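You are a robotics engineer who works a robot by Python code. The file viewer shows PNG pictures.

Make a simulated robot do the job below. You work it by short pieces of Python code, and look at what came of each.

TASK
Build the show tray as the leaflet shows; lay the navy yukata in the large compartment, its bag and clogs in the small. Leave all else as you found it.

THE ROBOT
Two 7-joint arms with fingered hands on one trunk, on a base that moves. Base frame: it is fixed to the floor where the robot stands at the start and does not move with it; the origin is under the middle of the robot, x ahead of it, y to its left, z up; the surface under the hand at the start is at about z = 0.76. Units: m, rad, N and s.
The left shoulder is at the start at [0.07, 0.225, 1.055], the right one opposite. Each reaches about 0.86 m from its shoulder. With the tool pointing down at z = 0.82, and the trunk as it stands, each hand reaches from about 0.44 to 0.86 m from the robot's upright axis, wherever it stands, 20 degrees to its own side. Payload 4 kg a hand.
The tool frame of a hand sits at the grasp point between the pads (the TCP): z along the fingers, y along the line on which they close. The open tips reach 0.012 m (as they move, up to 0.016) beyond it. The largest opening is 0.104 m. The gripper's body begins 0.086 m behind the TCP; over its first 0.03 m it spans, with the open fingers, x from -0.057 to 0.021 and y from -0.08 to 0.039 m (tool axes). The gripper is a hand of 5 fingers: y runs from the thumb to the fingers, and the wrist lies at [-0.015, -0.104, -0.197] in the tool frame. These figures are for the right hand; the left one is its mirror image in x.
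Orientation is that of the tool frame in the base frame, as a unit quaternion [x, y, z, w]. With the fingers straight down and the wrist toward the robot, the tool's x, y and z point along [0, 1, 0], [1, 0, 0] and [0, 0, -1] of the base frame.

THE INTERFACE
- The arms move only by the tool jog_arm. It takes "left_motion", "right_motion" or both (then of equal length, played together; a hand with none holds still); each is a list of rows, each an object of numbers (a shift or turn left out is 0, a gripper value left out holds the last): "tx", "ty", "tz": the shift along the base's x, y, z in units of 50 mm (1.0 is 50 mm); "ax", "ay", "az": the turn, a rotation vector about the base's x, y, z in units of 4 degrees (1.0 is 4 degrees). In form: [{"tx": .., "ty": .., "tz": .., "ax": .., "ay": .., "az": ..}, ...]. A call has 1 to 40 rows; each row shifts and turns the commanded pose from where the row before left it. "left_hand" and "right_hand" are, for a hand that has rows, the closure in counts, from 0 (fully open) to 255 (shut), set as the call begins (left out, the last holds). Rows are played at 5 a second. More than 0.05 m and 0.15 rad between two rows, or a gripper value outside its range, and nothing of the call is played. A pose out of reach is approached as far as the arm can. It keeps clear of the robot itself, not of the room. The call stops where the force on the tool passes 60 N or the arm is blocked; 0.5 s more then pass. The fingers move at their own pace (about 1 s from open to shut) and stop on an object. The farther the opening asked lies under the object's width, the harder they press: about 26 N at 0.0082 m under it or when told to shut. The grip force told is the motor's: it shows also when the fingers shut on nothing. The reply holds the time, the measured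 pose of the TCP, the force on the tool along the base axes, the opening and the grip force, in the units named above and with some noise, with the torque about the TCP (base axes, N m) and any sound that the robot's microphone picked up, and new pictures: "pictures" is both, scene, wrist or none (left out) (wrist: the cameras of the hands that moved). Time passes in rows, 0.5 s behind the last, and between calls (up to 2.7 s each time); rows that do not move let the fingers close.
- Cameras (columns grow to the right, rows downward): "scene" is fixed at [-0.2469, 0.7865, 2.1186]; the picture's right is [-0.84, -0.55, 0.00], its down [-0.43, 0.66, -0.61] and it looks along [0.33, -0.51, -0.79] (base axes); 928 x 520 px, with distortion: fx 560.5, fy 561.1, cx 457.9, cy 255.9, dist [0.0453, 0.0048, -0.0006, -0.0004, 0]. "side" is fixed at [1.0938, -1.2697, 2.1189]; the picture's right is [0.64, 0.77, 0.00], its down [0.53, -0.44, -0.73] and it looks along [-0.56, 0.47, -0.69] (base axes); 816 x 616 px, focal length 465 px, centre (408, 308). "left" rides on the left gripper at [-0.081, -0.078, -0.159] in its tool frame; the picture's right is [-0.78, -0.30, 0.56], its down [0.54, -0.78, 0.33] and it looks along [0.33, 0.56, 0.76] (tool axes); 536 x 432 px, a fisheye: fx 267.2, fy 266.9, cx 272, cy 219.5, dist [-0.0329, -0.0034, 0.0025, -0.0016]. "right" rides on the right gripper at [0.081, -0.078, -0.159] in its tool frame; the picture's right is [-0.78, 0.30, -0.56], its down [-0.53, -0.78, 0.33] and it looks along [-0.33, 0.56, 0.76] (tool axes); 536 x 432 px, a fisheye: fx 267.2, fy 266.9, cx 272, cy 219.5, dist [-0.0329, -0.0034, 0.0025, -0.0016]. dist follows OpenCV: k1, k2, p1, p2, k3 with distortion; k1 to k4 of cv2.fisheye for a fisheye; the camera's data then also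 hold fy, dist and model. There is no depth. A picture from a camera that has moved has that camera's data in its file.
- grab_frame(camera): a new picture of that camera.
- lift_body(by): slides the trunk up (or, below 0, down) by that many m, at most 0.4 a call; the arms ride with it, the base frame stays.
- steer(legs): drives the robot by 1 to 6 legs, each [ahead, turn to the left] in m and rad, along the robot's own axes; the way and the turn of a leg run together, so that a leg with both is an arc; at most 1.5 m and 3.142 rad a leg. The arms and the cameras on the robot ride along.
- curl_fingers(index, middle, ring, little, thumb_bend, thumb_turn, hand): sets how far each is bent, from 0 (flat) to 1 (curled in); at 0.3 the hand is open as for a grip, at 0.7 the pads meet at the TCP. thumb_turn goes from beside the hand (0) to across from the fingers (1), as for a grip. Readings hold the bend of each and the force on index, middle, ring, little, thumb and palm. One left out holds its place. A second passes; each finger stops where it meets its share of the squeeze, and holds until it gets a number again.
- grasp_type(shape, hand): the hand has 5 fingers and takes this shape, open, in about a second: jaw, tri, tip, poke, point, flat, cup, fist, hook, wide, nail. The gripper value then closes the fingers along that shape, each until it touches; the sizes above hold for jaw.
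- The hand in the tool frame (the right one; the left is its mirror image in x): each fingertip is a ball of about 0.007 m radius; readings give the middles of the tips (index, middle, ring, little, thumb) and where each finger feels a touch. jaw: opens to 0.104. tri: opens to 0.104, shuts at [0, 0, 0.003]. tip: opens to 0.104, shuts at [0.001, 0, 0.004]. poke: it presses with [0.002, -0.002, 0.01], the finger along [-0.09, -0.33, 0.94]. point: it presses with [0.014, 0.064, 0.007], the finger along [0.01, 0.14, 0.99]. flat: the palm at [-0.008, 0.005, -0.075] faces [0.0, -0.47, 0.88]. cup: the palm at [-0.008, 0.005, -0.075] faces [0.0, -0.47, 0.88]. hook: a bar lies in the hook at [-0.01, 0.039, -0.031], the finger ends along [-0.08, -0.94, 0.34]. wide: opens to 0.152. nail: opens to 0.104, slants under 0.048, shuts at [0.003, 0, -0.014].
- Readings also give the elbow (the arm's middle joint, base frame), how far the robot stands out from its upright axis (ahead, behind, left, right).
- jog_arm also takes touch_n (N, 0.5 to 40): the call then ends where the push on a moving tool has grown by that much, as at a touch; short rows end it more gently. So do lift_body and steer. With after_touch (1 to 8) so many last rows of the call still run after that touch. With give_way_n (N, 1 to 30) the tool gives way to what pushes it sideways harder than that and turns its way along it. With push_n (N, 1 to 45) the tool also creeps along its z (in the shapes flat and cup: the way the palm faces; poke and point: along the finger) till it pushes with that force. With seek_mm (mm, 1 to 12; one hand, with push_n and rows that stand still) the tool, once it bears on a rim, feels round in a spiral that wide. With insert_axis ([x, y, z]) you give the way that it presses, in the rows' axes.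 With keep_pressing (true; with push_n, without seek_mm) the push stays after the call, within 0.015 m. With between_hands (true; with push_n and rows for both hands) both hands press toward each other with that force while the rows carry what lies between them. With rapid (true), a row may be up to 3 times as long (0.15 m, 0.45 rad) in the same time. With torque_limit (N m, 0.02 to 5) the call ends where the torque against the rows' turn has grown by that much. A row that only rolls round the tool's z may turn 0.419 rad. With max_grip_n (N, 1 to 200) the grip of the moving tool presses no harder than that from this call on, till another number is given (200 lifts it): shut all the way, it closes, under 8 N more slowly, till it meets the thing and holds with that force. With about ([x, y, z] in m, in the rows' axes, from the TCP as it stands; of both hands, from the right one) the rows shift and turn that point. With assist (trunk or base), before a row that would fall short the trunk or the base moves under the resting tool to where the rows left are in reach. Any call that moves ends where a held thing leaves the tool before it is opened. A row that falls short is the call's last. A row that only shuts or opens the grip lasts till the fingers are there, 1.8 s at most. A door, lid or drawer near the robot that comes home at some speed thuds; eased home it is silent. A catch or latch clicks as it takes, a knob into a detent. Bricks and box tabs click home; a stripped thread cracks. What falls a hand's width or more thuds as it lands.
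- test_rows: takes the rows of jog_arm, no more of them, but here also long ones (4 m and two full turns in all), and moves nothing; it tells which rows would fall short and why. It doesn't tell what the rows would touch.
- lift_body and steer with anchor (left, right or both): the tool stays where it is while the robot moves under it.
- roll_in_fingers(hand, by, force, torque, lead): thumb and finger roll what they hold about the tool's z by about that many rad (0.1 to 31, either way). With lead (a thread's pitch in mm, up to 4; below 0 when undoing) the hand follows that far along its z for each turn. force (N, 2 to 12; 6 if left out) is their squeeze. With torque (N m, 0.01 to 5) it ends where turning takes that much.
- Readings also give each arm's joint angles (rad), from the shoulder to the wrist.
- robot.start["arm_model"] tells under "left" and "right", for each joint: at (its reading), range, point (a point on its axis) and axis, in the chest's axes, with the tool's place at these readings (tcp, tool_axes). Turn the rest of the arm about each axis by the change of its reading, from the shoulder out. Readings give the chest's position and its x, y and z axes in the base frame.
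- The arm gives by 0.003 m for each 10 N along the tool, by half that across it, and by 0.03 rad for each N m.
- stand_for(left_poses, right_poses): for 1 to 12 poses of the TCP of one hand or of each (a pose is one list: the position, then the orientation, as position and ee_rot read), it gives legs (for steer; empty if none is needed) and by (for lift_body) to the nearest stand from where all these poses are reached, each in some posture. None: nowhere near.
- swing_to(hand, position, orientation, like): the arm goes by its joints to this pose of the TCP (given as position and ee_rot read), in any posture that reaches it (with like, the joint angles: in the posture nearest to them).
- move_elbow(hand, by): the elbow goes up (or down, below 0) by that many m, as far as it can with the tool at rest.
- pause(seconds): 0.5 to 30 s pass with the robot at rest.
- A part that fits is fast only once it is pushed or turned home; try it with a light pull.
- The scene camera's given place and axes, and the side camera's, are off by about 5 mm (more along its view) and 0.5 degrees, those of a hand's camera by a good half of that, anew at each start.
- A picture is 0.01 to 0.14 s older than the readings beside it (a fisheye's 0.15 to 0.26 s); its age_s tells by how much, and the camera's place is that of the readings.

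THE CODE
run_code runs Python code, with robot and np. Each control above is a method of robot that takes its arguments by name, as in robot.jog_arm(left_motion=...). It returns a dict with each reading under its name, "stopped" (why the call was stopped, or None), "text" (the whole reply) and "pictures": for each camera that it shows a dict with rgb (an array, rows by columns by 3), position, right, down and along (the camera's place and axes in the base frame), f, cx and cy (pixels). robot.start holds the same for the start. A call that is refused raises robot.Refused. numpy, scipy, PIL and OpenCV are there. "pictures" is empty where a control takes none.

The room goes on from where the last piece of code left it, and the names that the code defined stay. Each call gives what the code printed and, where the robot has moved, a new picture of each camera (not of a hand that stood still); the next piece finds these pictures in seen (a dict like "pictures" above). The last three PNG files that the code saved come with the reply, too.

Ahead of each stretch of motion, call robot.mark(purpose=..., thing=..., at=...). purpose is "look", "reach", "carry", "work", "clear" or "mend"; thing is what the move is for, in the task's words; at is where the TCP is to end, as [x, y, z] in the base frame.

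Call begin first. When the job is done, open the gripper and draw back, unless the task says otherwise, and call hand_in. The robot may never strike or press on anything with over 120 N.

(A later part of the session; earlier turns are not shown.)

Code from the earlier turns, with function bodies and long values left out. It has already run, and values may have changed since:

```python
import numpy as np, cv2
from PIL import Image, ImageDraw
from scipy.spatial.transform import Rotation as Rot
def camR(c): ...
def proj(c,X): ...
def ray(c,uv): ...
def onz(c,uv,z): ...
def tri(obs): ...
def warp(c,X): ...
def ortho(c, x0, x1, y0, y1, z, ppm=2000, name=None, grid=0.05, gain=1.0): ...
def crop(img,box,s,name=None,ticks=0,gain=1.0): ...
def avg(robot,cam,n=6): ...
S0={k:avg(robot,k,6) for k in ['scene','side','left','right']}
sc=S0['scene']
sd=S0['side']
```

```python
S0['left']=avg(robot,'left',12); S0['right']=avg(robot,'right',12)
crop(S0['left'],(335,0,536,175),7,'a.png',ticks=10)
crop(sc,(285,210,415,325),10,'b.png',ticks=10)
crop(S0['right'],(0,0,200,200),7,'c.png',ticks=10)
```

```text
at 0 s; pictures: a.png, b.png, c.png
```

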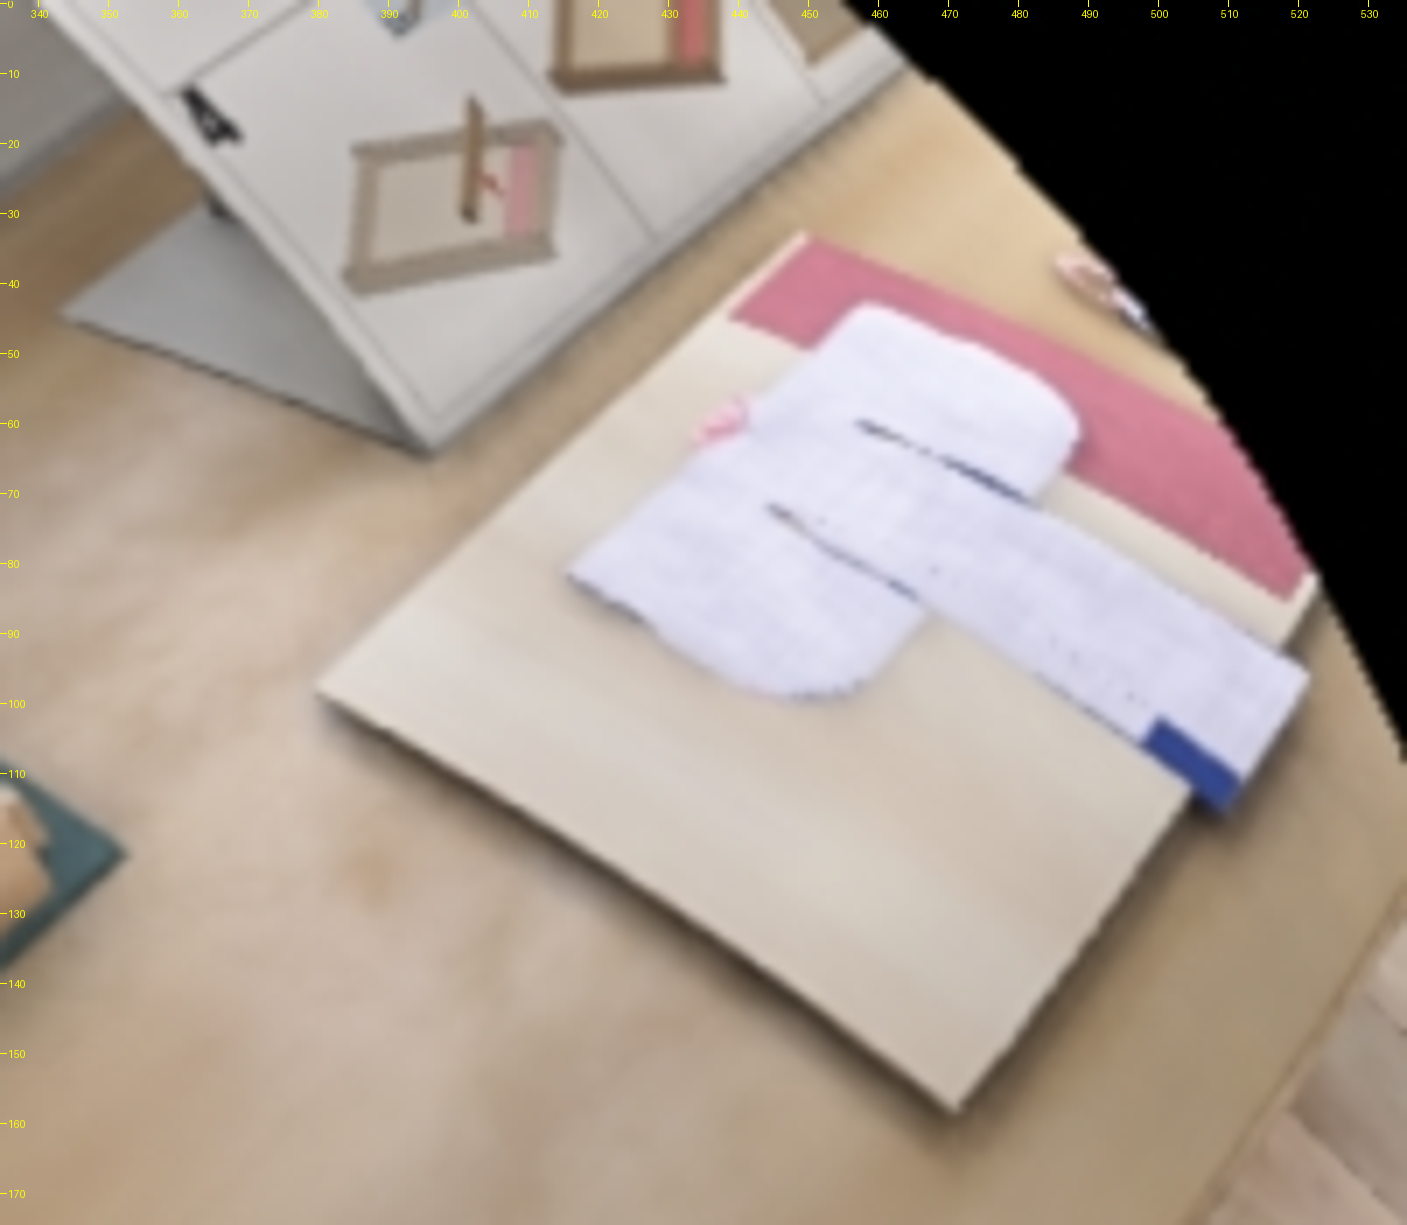

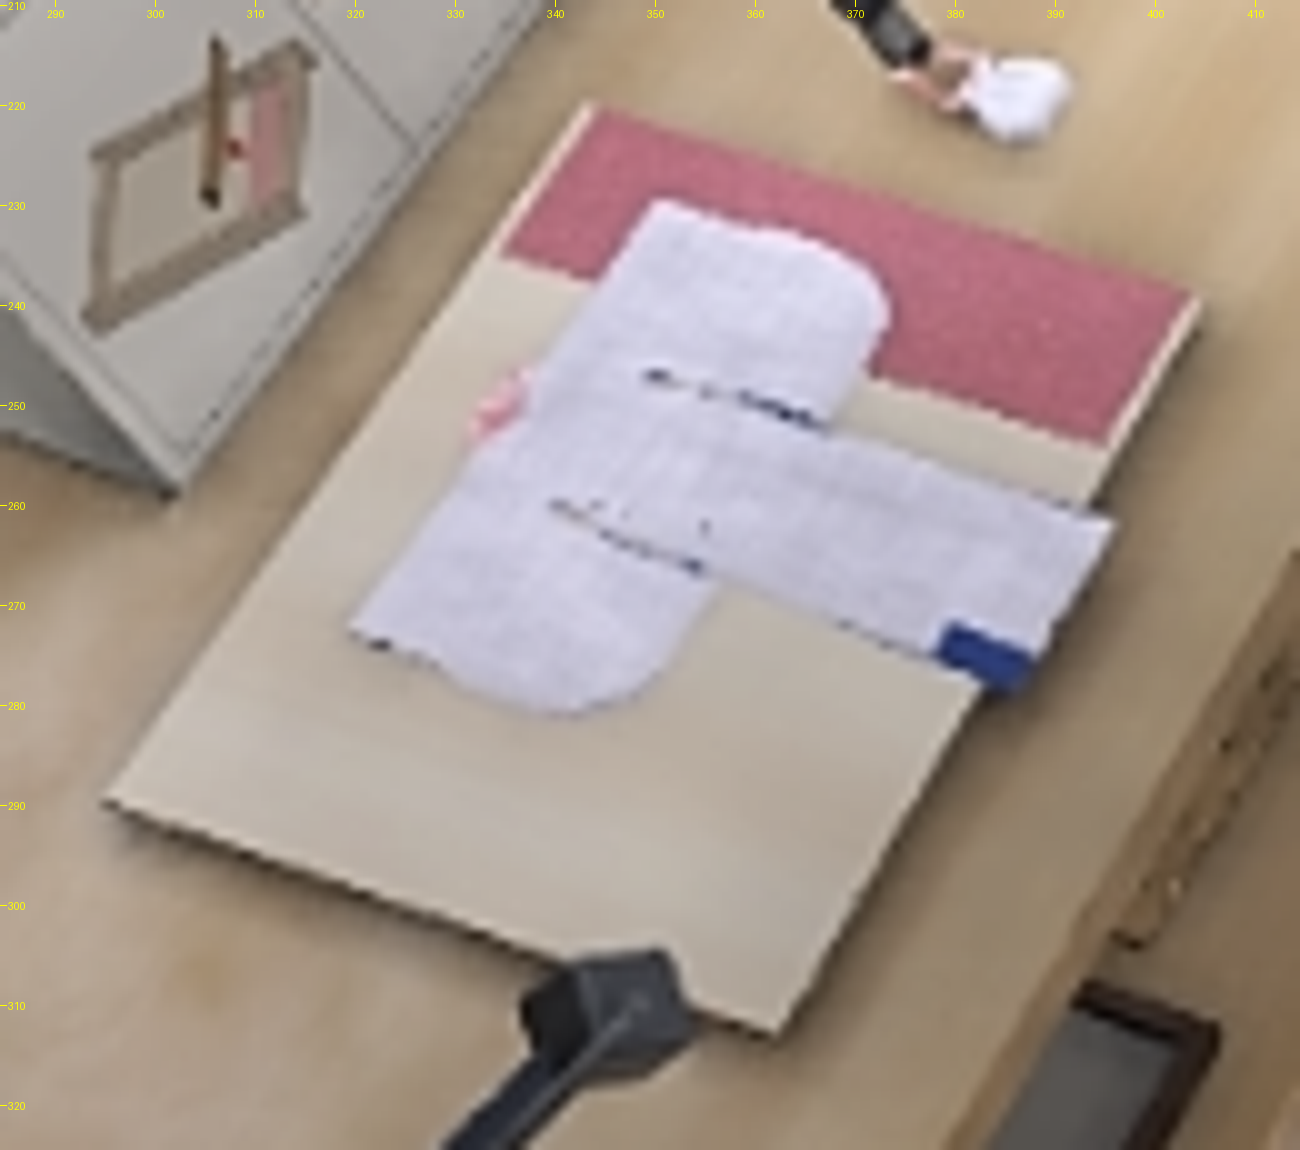

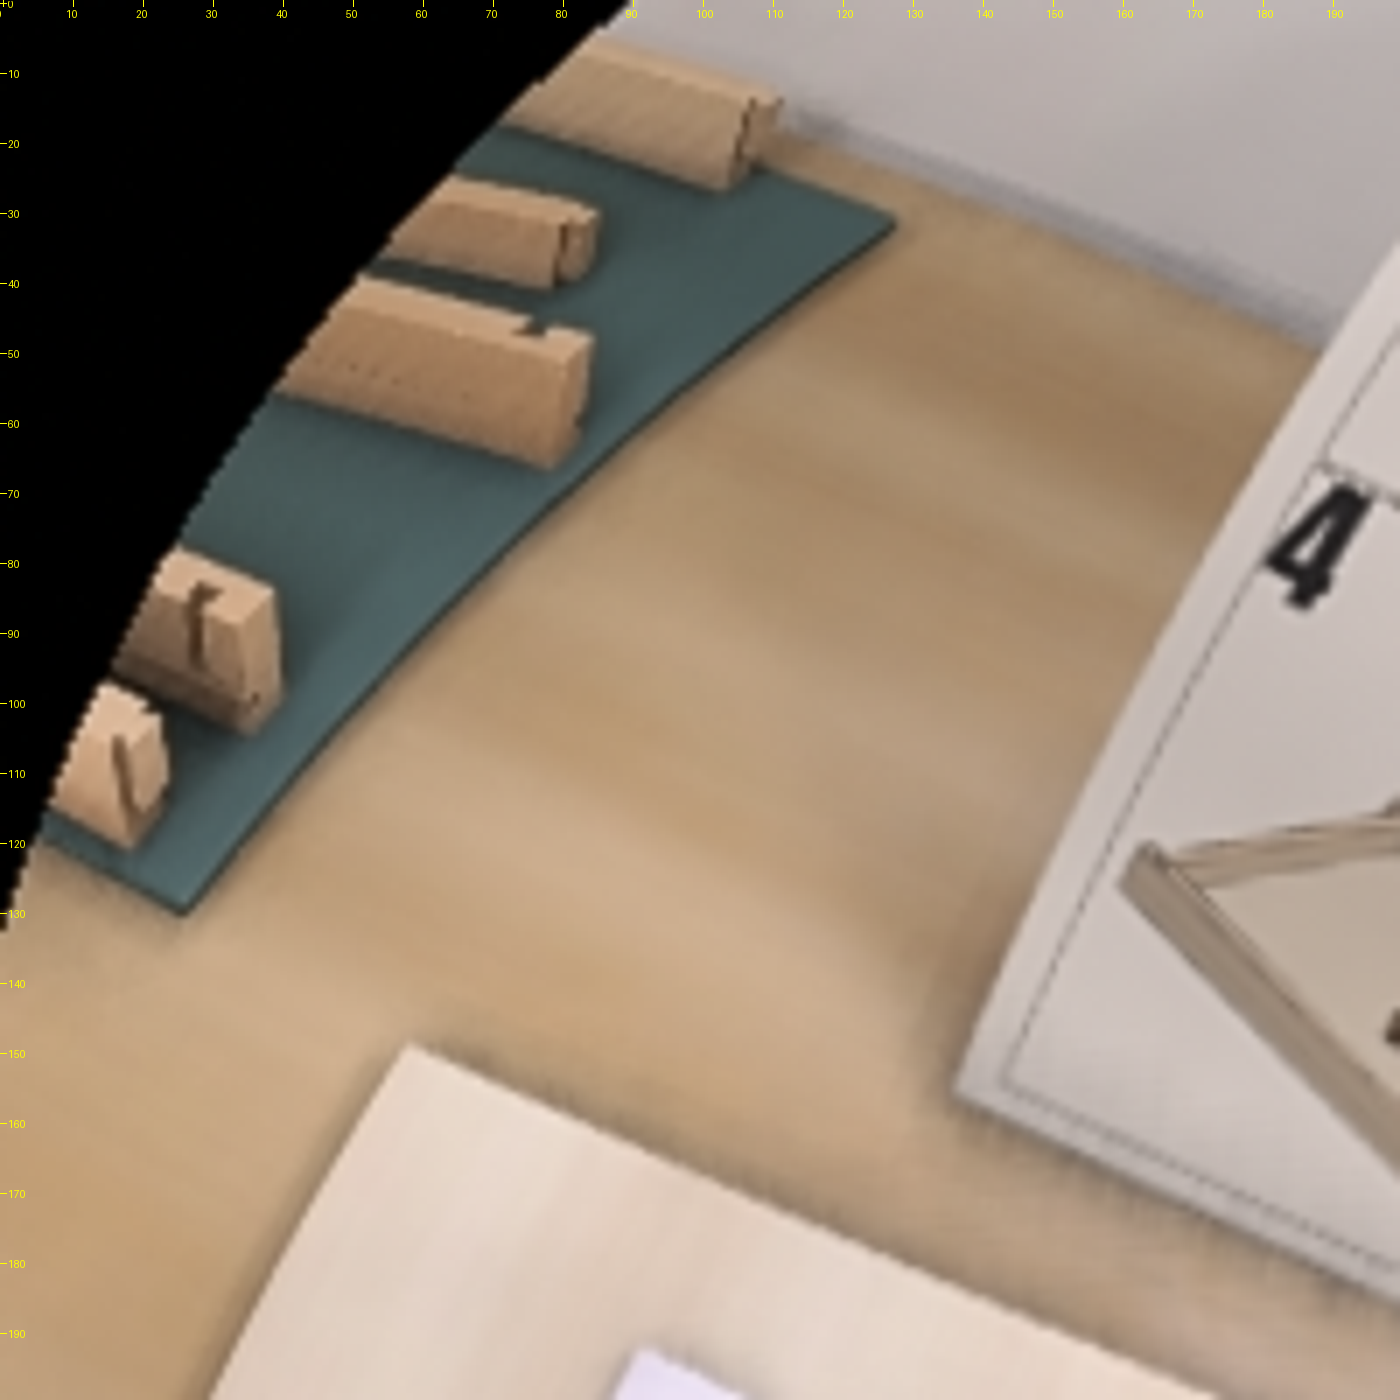

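```python
from scipy.optimize import least_squares
def corr(c,p):
    c2=dict(c); R=camR(c)
    R2=Rot.from_rotvec(p[3:6]).as_matrix()@R
    c2['position']=np.asarray(c['position'])+R.T@p[:3]
    c2['right'],c2['down'],c2['along']=R2
    return c2
obs={
'M1':dict(scene=(278.6,310.4),left=(353.1,121.4),side=(635.1,317.5),right=(25.5,129.9)),
'M2':dict(scene=(192.6,275.1),left=(282.6,76.1),side=(711.9,352.2),right=(127.9,31.2)),
'M3':dict(scene=(96.6,379.6),left=(193.5,164.9),side=(735.6,303.6)),
'M4':dict(scene=(192.4,424.2),left=(224.6,241.4),side=(664.5,275.4)),
'B1':dict(scene=(294.6,289.5),left=(379.2,97.5),right=(57.6,148.2),side=(626.9,325.4)),
'B2':dict(scene=(343.3,219.4),left=(449.2,32.4),right=(244.8,228.2),side=(600.5,369.2)),
'B3':dict(scene=(404.9,239.2),left=(522.9,81.8),right=(217.9,386.8),side=(546.4,342.0)),
'B4':dict(scene=(362.2,312.7),left=(471.1,157.8),side=(576.4,303.1)),
'LTL':dict(scene=(233.4,183.2),side=(696.5,315.2)),
'LTR':dict(scene=(315.9,95.2),side=(655,394.3)),
'LBL':dict(scene=(302.2,258.0),left=(395.8,63.3),right=(135.5,154.8),side=(628,345.8)),
'SFL':dict(scene=(249.0,239.6),left=(343.0,44.4),side=(678.5,370.7)),
'Yl':dict(scene=(319.0,272.5),left=(415.0,81.3),right=(91.8,191.9),side=(611.6,332)),
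'Yr':dict(scene=(349.8,229.0),right=(221.3,249.4),side=(592.8,358.2)),
'Yhr':dict(scene=(396.1,261.5),left=(521.7,96.3),right=(142.4,384.6)),
'Yhl':dict(scene=(385.4,279.2),left=(509.3,115.9),right=(86,366.3)),
'Ypatch':dict(scene=(379.4,271.4),left=(499.8,101.8),right=(101.9,346.8)),
'L1tr':dict(scene=(256.0,300.9),left=(323.4,103.4),right=(38.6,83.2)),
'L2br':dict(scene=(233.4,294),left=(309.6,95.3),right=(78,66.4)),
'E1br':dict(scene=(271.3,315.0),left=(342,125.8),right=(18,121)),
'E2br':dict(scene=(185.3,291.2),left=(271.3,90.3),right=(103,27)),
}
cams=['scene','side','left','right']; names=list(obs)
X0=np.array([tri([(S0[k],uv) for k,uv in obs[n].items()])[0] for n in names])
def res(x):
    r=[];C={}
    for i,k in enumerate(cams):
        p=x[6*i:6*i+6]; C[k]=corr(S0[k],p); s=1 if i<2 else 0.6
        r+=list(p[:3]/(0.004*s))+list(p[3:]/(0.006*s))
    X=x[24:].reshape(-1,3)
    for j,n in enumerate(names):
        for k,uv in obs[n].items(): r+=list((proj(C[k],X[j])-uv)/0.4)
    z=X[:4,2]; r+=list((z-z.mean())/0.0003); z=X[4:8,2]; r+=list((z-z.mean())/0.0003)
    return np.array(r)
so=least_squares(res,np.r_[np.zeros(24),X0.ravel()],loss='soft_l1')
CP={k:so.x[6*i:6*i+6] for i,k in enumerate(cams)}
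C0={k:corr(S0[k],CP[k]) for k in cams}
PT={n:so.x[24:].reshape(-1,3)[j] for j,n in enumerate(names)}
for k in cams: print(k,CP[k])
for n in names: print(n,PT[n],{k:np.round(proj(C0[k],PT[n])-uv,1).tolist() for k,uv in obs[n].items()})
for a,b in [('B1','B2'),('B4','B3'),('B1','B4'),('B2','B3'),('M1','M2'),('M1','M4')]:
    d=PT[a]-PT[b]; print(a,b,np.linalg.norm(d),np.degrees(np.arctan2(d[1],d[0])))
crop(sd,(390,300,620,616),4.3,'a.png',ticks=20)
crop(sc,(370,150,620,510),4,'b.png',ticks=20)
crop(S0['left'],(130,150,536,432),3.5,'c.png',ticks=20)
```

```text
scene [ 0.0003 -0.0022  0.0004 -0.      0.0007  0.0037]
side [ 0.0021 -0.0005 -0.0017 -0.0014 -0.0016 -0.0017]
left [-0.0005 -0.0005  0.0032  0.0032 -0.0019  0.0002]
right [-0.0002  0.0046 -0.0016  0.0017 -0.0001 -0.0028]
M1 [0.6479 0.3464 0.7614] {'scene': [-0.1, -0.5], 'left': [-0.2, -0.1], 'side': [-0.2, -0.3], 'right': [-0.1, 0.1]}
M2 [0.9437 0.3964 0.7615] {'scene': [-0.2, 0.2], 'left': [0.3, 0.0], 'side': [0.1, 0.2], 'right': [-0.0, 0.1]}
M3 [0.883  0.7508 0.7615] {'scene': [-0.0, 0.0], 'left': [-0.0, 0.1], 'side': [-0.1, 0.4]}
M4 [0.5866 0.7003 0.7614] {'scene': [0.0, 0.1], 'left': [-0.1, -0.3], 'side': [-0.6, -0.1]}
B1 [0.6552 0.272  0.7679] {'scene': [-0.0, -0.2], 'left': [-0.1, 0.1], 'right': [0.0, 0.2], 'side': [0.4, -0.1]}
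B2 [ 0.7149 -0.0109  0.7679] {'scene': [-0.5, 0.2], 'left': [-0.5, 0.3], 'right': [0.3, 0.4], 'side': [0.0, -0.1]}
B3 [ 0.501  -0.0555  0.7678] {'scene': [0.0, -0.1], 'left': [5.4, -9.2], 'right': [-0.3, -0.1], 'side': [0.0, 0.3]}
B4 [0.4413 0.2266 0.7678] {'scene': [-0.1, -0.1], 'left': [-0.0, -0.0], 'side': [-0.1, -0.1]}
LTL [0.8638 0.2023 1.0245] {'scene': [0.2, 0.1], 'side': [0.2, -0.0]}
LTR [ 0.9406 -0.2119  1.0251] {'scene': [-0.1, -0.0], 'side': [-0.1, 0.0]}
LBL [0.717  0.1746 0.7657] {'scene': [-0.0, 0.2], 'left': [0.2, -0.0], 'right': [0.0, -0.2], 'side': [-0.1, 0.0]}
SFL [0.9051 0.2092 0.7619] {'scene': [0.4, 0.3], 'left': [-0.3, -0.2], 'side': [0.0, 0.1]}
Yl [0.6361 0.1885 0.7705] {'scene': [-0.0, -0.3], 'left': [0.1, 0.2], 'right': [0.0, 0.0], 'side': [0.3, -0.2]}
Yr [0.6668 0.009  0.7719] {'scene': [0.4, 0.1], 'right': [0.0, -0.2], 'side': [-0.1, -0.0]}
Yhr [0.4692 0.0317 0.7709] {'scene': [-0.0, 0.1], 'left': [-0.1, -0.0], 'right': [0.0, 0.1]}
Yhl [0.4569 0.0973 0.7677] {'scene': [0.6, -0.3], 'left': [-0.1, 0.1], 'right': [-0.1, -0.1]}
Ypatch [0.4886 0.0887 0.7707] {'scene': [-0.2, 0.2], 'left': [-0.0, -0.1], 'right': [0.0, 0.1]}
L1tr [0.6984 0.3716 0.7989] {'scene': [-0.7, -0.2], 'left': [0.1, -0.1], 'right': [-0.1, 0.2]}
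L2br [0.7915 0.3787 0.7646] {'scene': [0.0, 0.1], 'left': [0.2, 0.1], 'right': [0.0, -0.2]}
E1br [0.6497 0.3701 0.7651] {'scene': [0.3, -0.1], 'left': [0.2, 0.4], 'right': [0.1, -0.5]}
E2br [0.913  0.4464 0.7651] {'scene': [-0.0, -0.1], 'left': [0.0, 0.1], 'right': [-0.0, -0.0]}
B1 B2 0.2891551432980778 101.9201231562905
B4 B3 0.28838715644094326 101.95182093087038
B1 B4 0.218669249257823 11.984132072481824
B2 B3 0.21851019923941944 11.782792383029339
M1 M2 0.2999286314200201 -170.39318942854223
M1 M4 0.35916516911164637 -80.16476018777998
at 0 s; pictures: a.png, b.png, c.png
```

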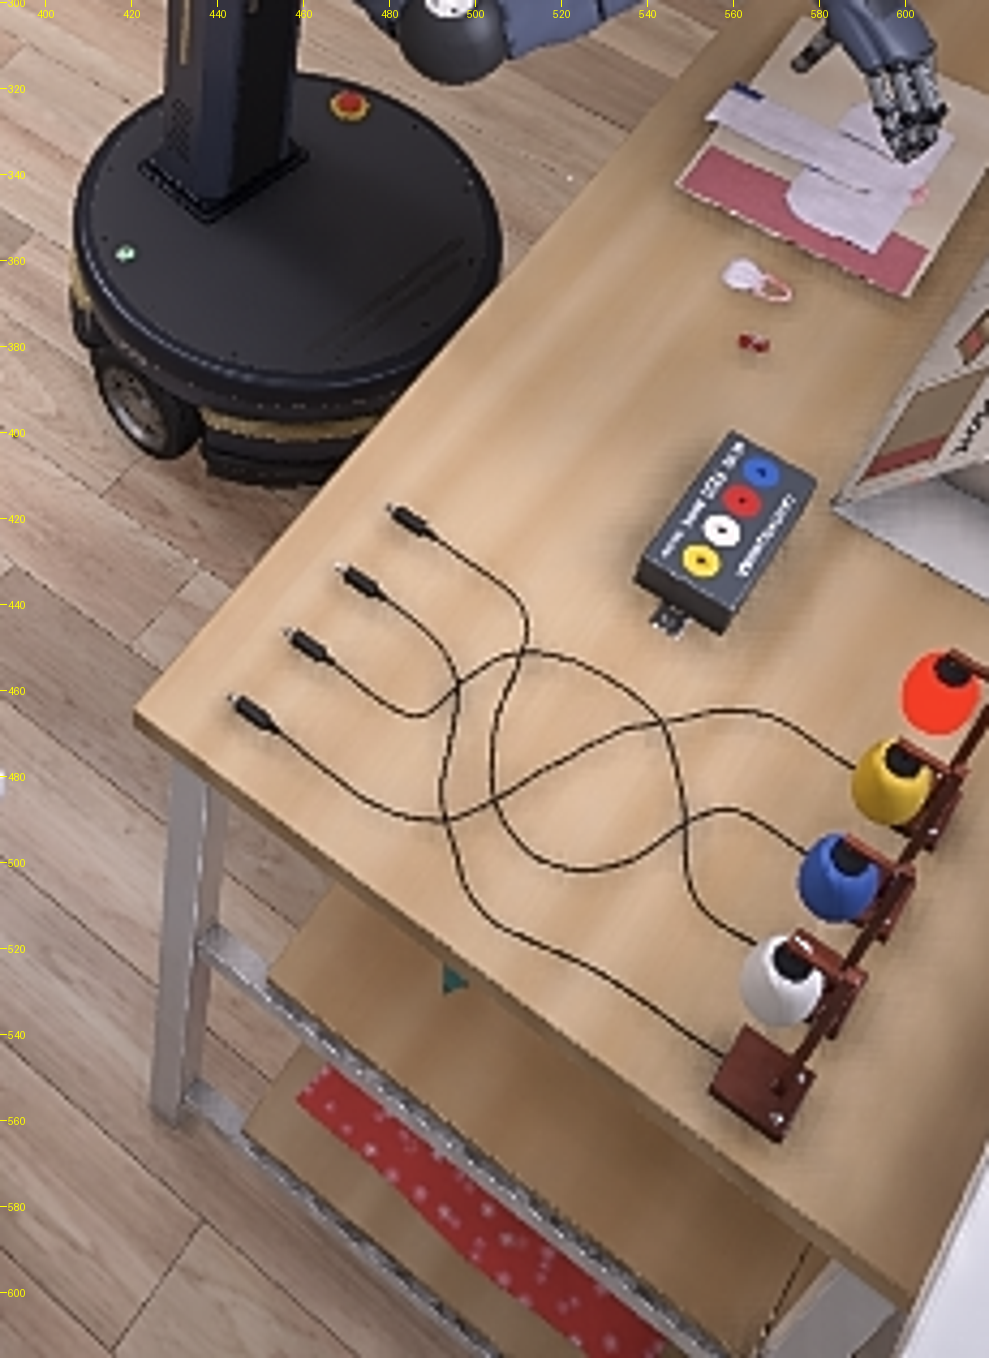

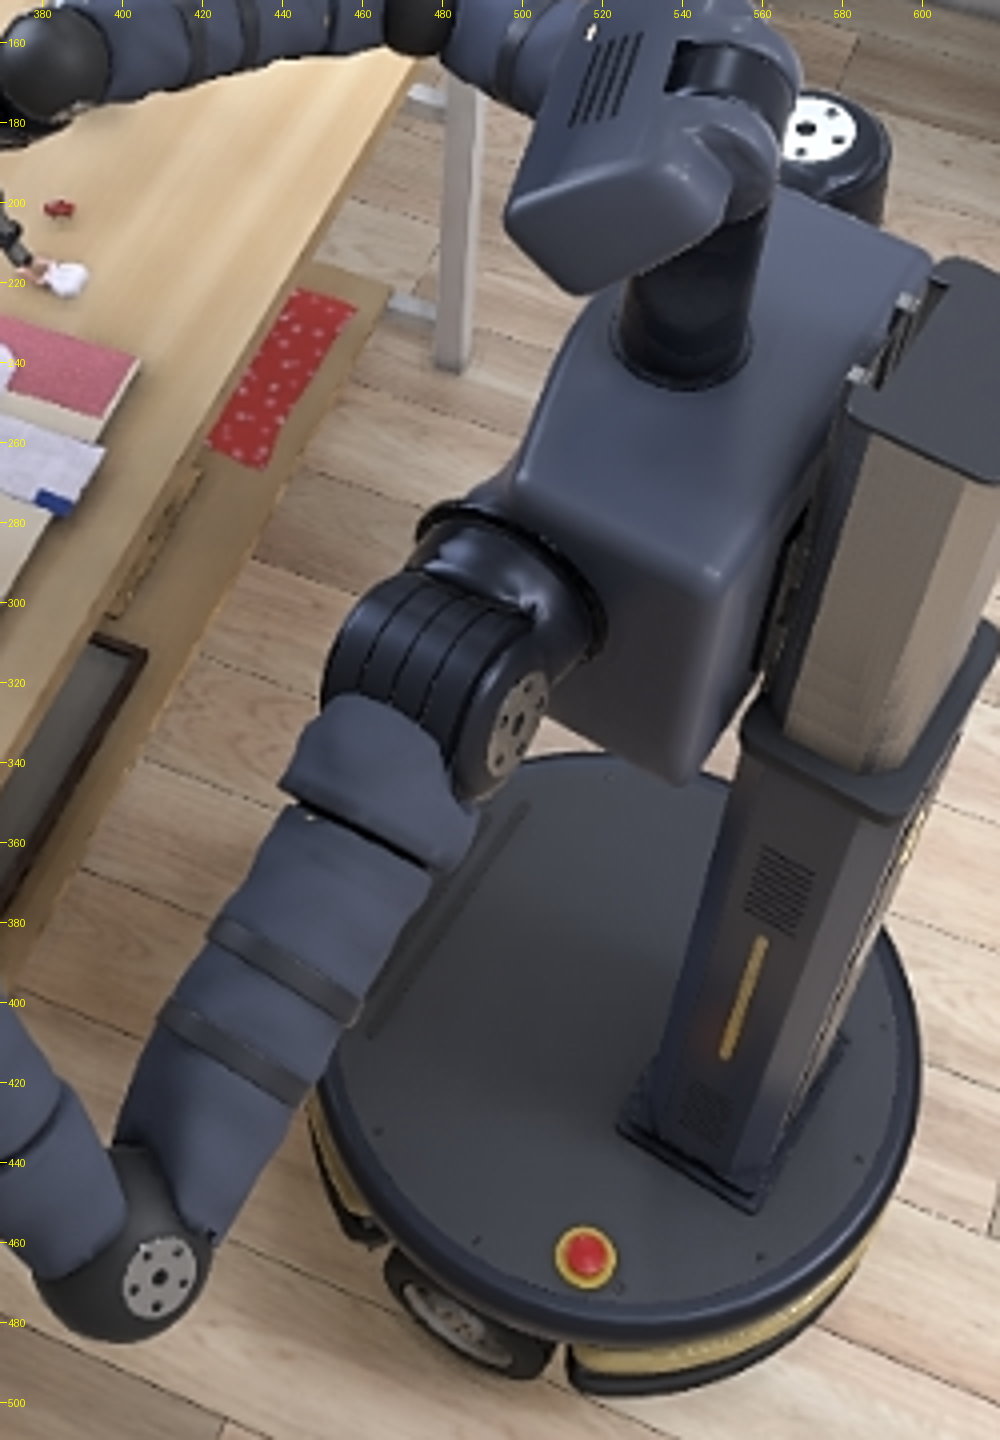

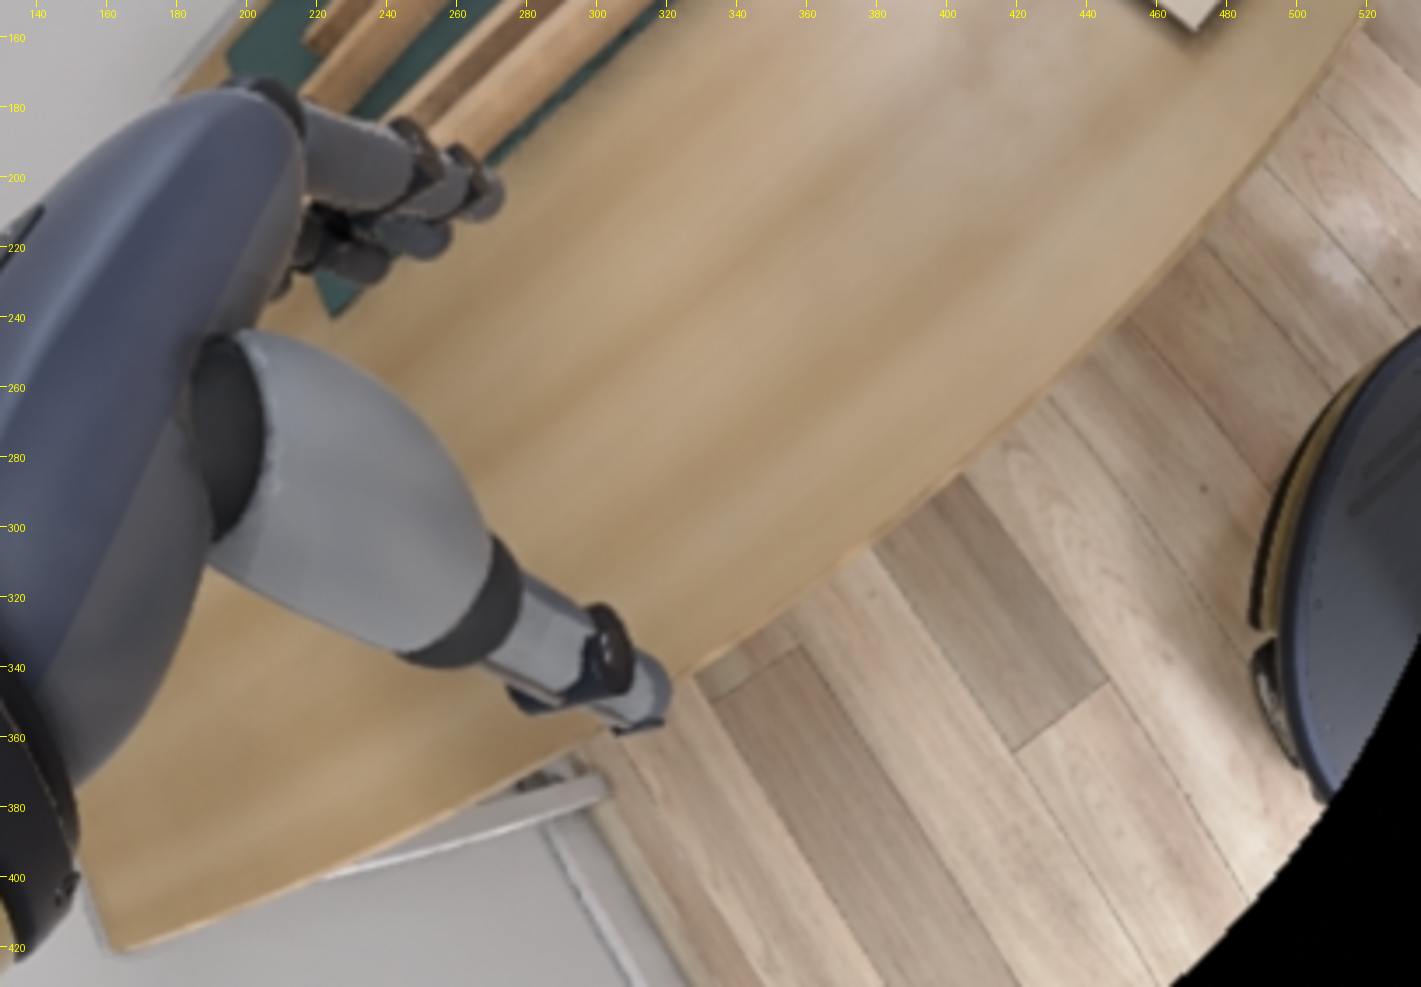

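```python
sc=C0['scene']; sd=C0['side']; cl=C0['left']; cr=C0['right']
def cp(box,s,X,Y): return (box[0]+X/s-.5, box[1]+Y/s-.5)
print('shelf low corner',tri([(sd,cp((390,300),4.3,241,1130)),(sc,cp((370,150),4,391,288))]))
print('leg foot',tri([(sd,cp((390,300),4.3,165,1120)),(sc,cp((370,150),4,452,372))]))
print('table corner',tri([(sd,cp((390,300),4.3,134,709)),(sc,(504,112.5))]))
e=[onz(cl,cp((130,150),3.5,X,Y),0.76) for X,Y in [(1330,55),(1100,335),(860,548),(700,660),(300,880),(118,945)]]
print(np.array(e))
e2=[onz(sd,cp((390,300),4.3,X,Y),0.76) for X,Y in [(134,709),(322,487),(502,275),(715,28)]]
print(np.array(e2))
E=np.array(e+e2); p=np.polyfit(E[:,1],E[:,0],1); print(p,np.degrees(np.arctan(-p[0])))
print('shelf edge',[onz(sc,cp((370,150),4,X,Y),z) for z in [0.15] for X,Y in [(391,288),(250,550),(140,760),(10,1000)]])
print('upper shelf', [onz(sd,cp((390,300),4.3,267,975),z) for z in [0.4,0.45,0.5]])
print('robot base top', tri([(sd,cp((390,300),4.3,349,103)),(sc,cp((370,150),4,587,1254))]))
print('red lantern top',tri([(sd,(624,457.2)),(sc,(347.5,83))]), tri([(sd,(609,461)),(sc,(357.6,99))]))
print('lantern base',onz(sc,(358,124),0.77))
print('sill',onz(sd,(720,348),0.9),onz(sd,(720,348),1.0))
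crop(sc,(170,0,420,210),5,'a.png',ticks=10)
crop(sd,(560,330,816,616),4.5,'b.png',ticks=10)
```

```text
shelf low corner (array([ 0.6898, -0.7283,  0.0924]), [array([0.1, 0. ]), array([ 0.1, -0. ])])
leg foot (array([ 0.6095, -0.7466, -0.0318]), [array([0.1, 0. ]), array([ 0.1, -0. ])])
table corner (array([ 0.5646, -0.7705,  0.7582]), [array([-0.5, -0.2]), array([-0.4,  0. ])])
[[0.3932 0.1722 0.76  ]
 [0.3587 0.3481 0.76  ]
 [0.3351 0.4781 0.76  ]
 [0.3216 0.5615 0.76  ]
 [0.2724 0.8381 0.76  ]
 [0.2362 1.0633 0.76  ]]
[[ 0.5667 -0.7703  0.76  ]
 [ 0.5203 -0.5295  0.76  ]
 [ 0.4672 -0.2523  0.76  ]
 [ 0.3923  0.152   0.76  ]]
[-0.1808  0.4236] 10.246793981427137
shelf edge [array([ 0.6635, -0.685 ,  0.15  ]), array([ 0.5888, -0.291 ,  0.15  ]), array([ 0.5351, -0.0234,  0.15  ]), array([0.4853, 0.2436, 0.15  ])]
upper shelf [array([ 0.6781, -0.7113,  0.4   ]), array([ 0.6903, -0.7275,  0.45  ]), array([ 0.7024, -0.7437,  0.5   ])]
robot base top (array([-0.0838,  0.1869,  0.2643]), [array([0., 0.]), array([ 0.1, -0. ])])
red lantern top (array([ 0.9831, -0.3967,  0.9447]), [array([0.1, 0. ]), array([0.1, 0. ])]) (array([ 0.9548, -0.4006,  0.8891]), [array([-0.7, -0.1]), array([-0.6, -0.1])])
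lantern base [ 0.9732 -0.4017  0.77  ]
sill [0.9681 0.2686 0.9   ] [0.9785 0.1426 1.    ]
at 0 s; pictures: a.png, b.png
```

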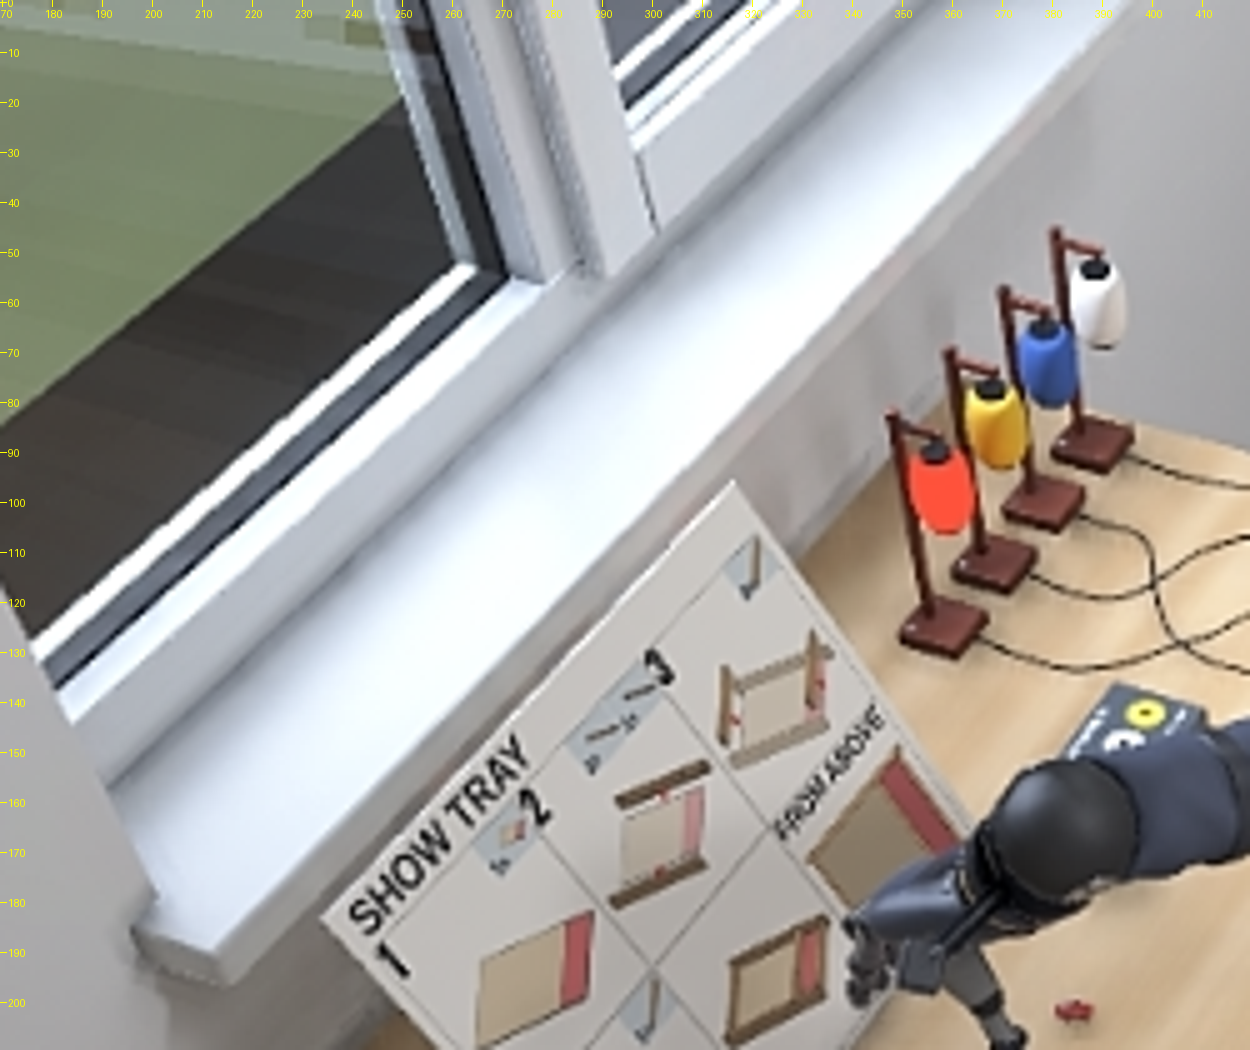

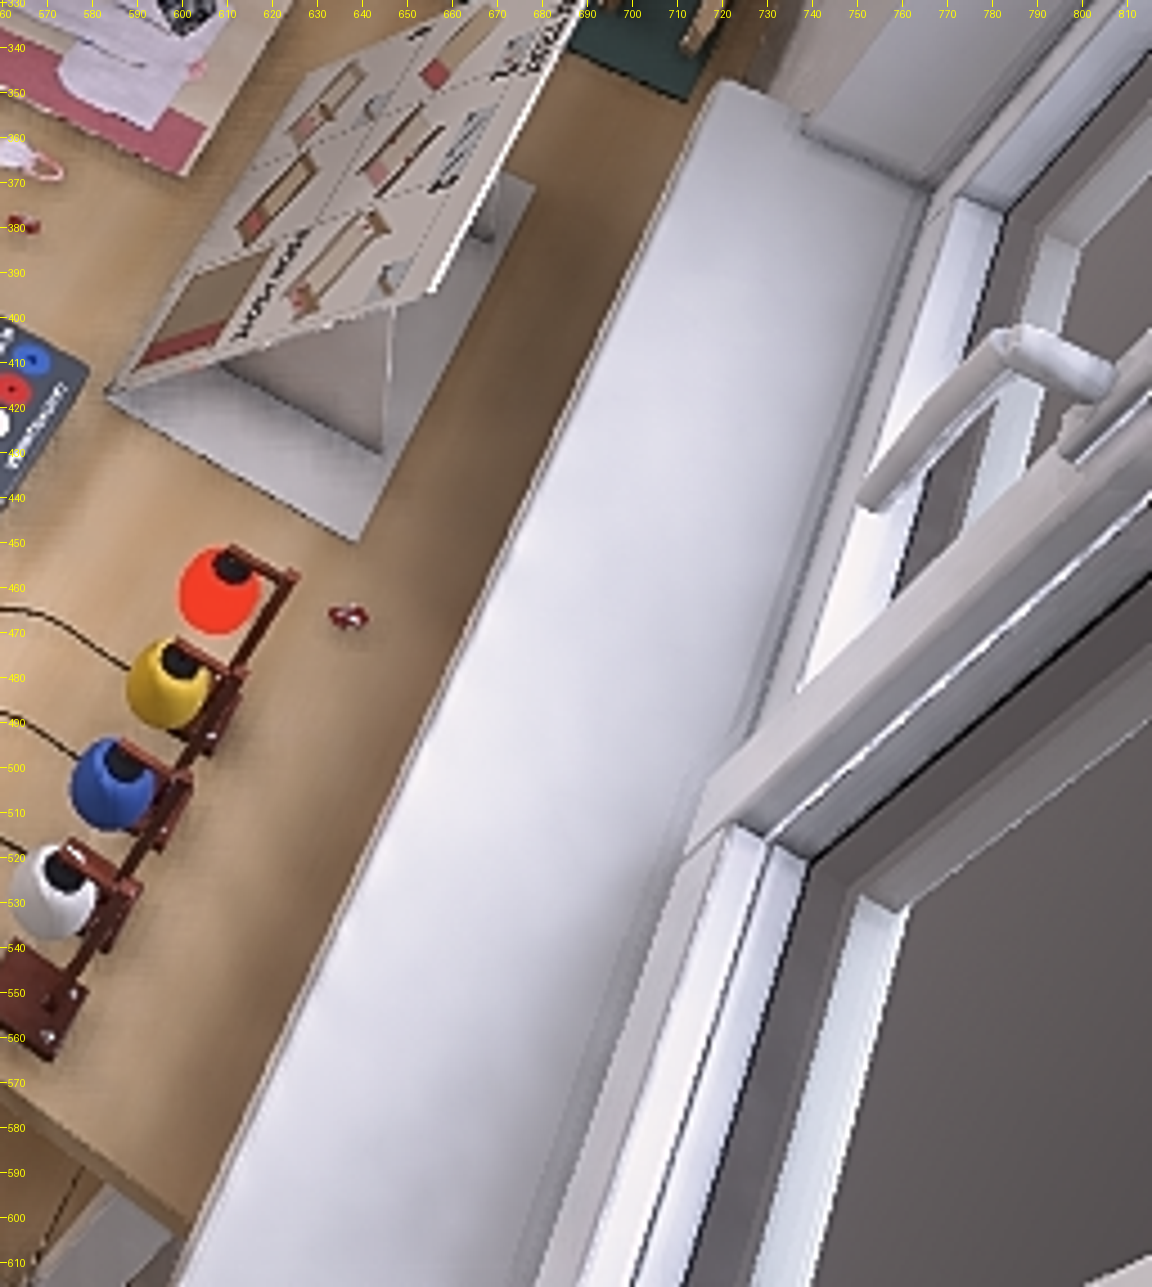

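```python
lib2=r'''
from scipy.optimize import least_squares
from scipy.ndimage import map_coordinates, gaussian_filter
def Rz(a): 
    c,s=np.cos(a),np.sin(a); return np.array([[c,-s,0],[s,c,0],[0,0,1.]])
def box_edges(lo,hi):
    E=[]
    for ax in range(3):
        o=[i for i in range(3) if i!=ax]
        for a in (0,1):
            for b in (0,1):
                p=np.array(lo,float); p[o[0]]=(lo,hi)[a][o[0]]; p[o[1]]=(lo,hi)[b][o[1]]
                q=p.copy(); q[ax]=hi[ax]; E.append((p,q))
    return E
def hits(o,P,box,eps=3e-4):
    R,t,lo,hi=box
    o2=R.T@(o-t); P2=(P-t)@R; d=P2-o2; d[np.abs(d)<1e-12]=1e-12
    t1=(np.array(lo)+eps-o2)/d; t2=(np.array(hi)-eps-o2)/d
    tn=np.minimum(t1,t2).max(1); tf=np.maximum(t1,t2).min(1)
    return (tn<tf)&(tn<1)&(tf>0)
def draw(c,boxes,box,s,name=None,gain=1.0,occ=True,pts=None,col=(0,255,0),ticks=10):
    im=crop(c,box,s,None,ticks,gain); d=ImageDraw.Draw(im); o=np.asarray(c['position'])
    for b in boxes:
        R,t,lo,hi=b
        for p,q in box_edges(lo,hi):
            n=max(4,int(np.linalg.norm(q-p)/0.0015))
            P=(p+np.linspace(0,1,n)[:,None]*(q-p))@R.T+t
            v=np.ones(n,bool)
            if occ:
                for b2 in boxes: v&=~hits(o,P,b2,1e-4)
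            uv=(proj(c,P[v])-np.array(box[:2])+.5)*s
            for u,w in uv: d.ellipse([u-.7,w-.7,u+.7,w+.7],fill=col)
    if pts is not None:
        for u,w in (proj(c,np.array(pts))-np.array(box[:2])+.5)*s: d.ellipse([u-3,w-3,u+3,w+3],outline=(255,0,0))
    if name: im.save(name)
    return im
def edge_search(c,P,D,rng=2.5,sig=0.6,thr=3.0):
    # P points, D directions (3D); returns found uv, normal, strength
    key='_sm%.2f'%sig
    if key not in c: c[key]=gaussian_filter(c['rgb'].astype(float),(sig,sig,0))
    im=c[key]
    uv=proj(c,P); t=proj(c,P+D*1e-4)-uv; t/=np.linalg.norm(t,axis=1,keepdims=True)+1e-12
    n=np.stack([-t[:,1],t[:,0]],1); s=np.arange(-rng-.5,rng+.51,0.125)
    prof=0
    for k in (-1,0,1):
        Q=uv[:,None,:]+s[None,:,None]*n[:,None,:]+k*t[:,None,:]
        prof=prof+np.stack([map_coordinates(im[...,ch],[Q[...,1],Q[...,0]],order=3,mode='nearest') for ch in range(3)],-1)/3
    g=np.linalg.norm(prof[:,8:]-prof[:,:-8],axis=-1); ss=s[4:-4]
    pk=np.zeros_like(g,bool); pk[:,1:-1]=(g[:,1:-1]>=g[:,2:])&(g[:,1:-1]>=g[:,:-2])
    sc_=g*pk*np.exp(-0.5*(ss/rng)**2)
    i=sc_.argmax(1); st=(g*pk)[np.arange(len(i)),i]
    H,W=im.shape[:2]
    ok=(st>thr)&(uv[:,0]>3)&(uv[:,0]<W-4)&(uv[:,1]>3)&(uv[:,1]<H-4)&(prof.max(-1).min(1)>8)
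    return uv+ss[i][:,None]*n,n,st,ok
def corr(c,p):
    c2=dict(c); R=camR(c)
    R2=Rot.from_rotvec(p[3:6]).as_matrix()@R
    c2['position']=np.asarray(c['position'])+R.T@p[:3]
    c2['right'],c2['down'],c2['along']=R2
    return c2
'''
open('lib2.py','w').write(lib2); exec(lib2)
ortho(sc,0.58,0.96,0.3,0.78,0.80,2800,'a.png',grid=0.02,gain=1.2)
ortho(sd,0.58,0.96,0.3,0.78,0.80,2800,'b.png',grid=0.02,gain=1.3)
ortho(cl,0.58,0.96,0.3,0.78,0.80,2800,'c.png',grid=0.02,gain=1.2)
```

```text
at 0 s; pictures: a.png, b.png, c.png
```

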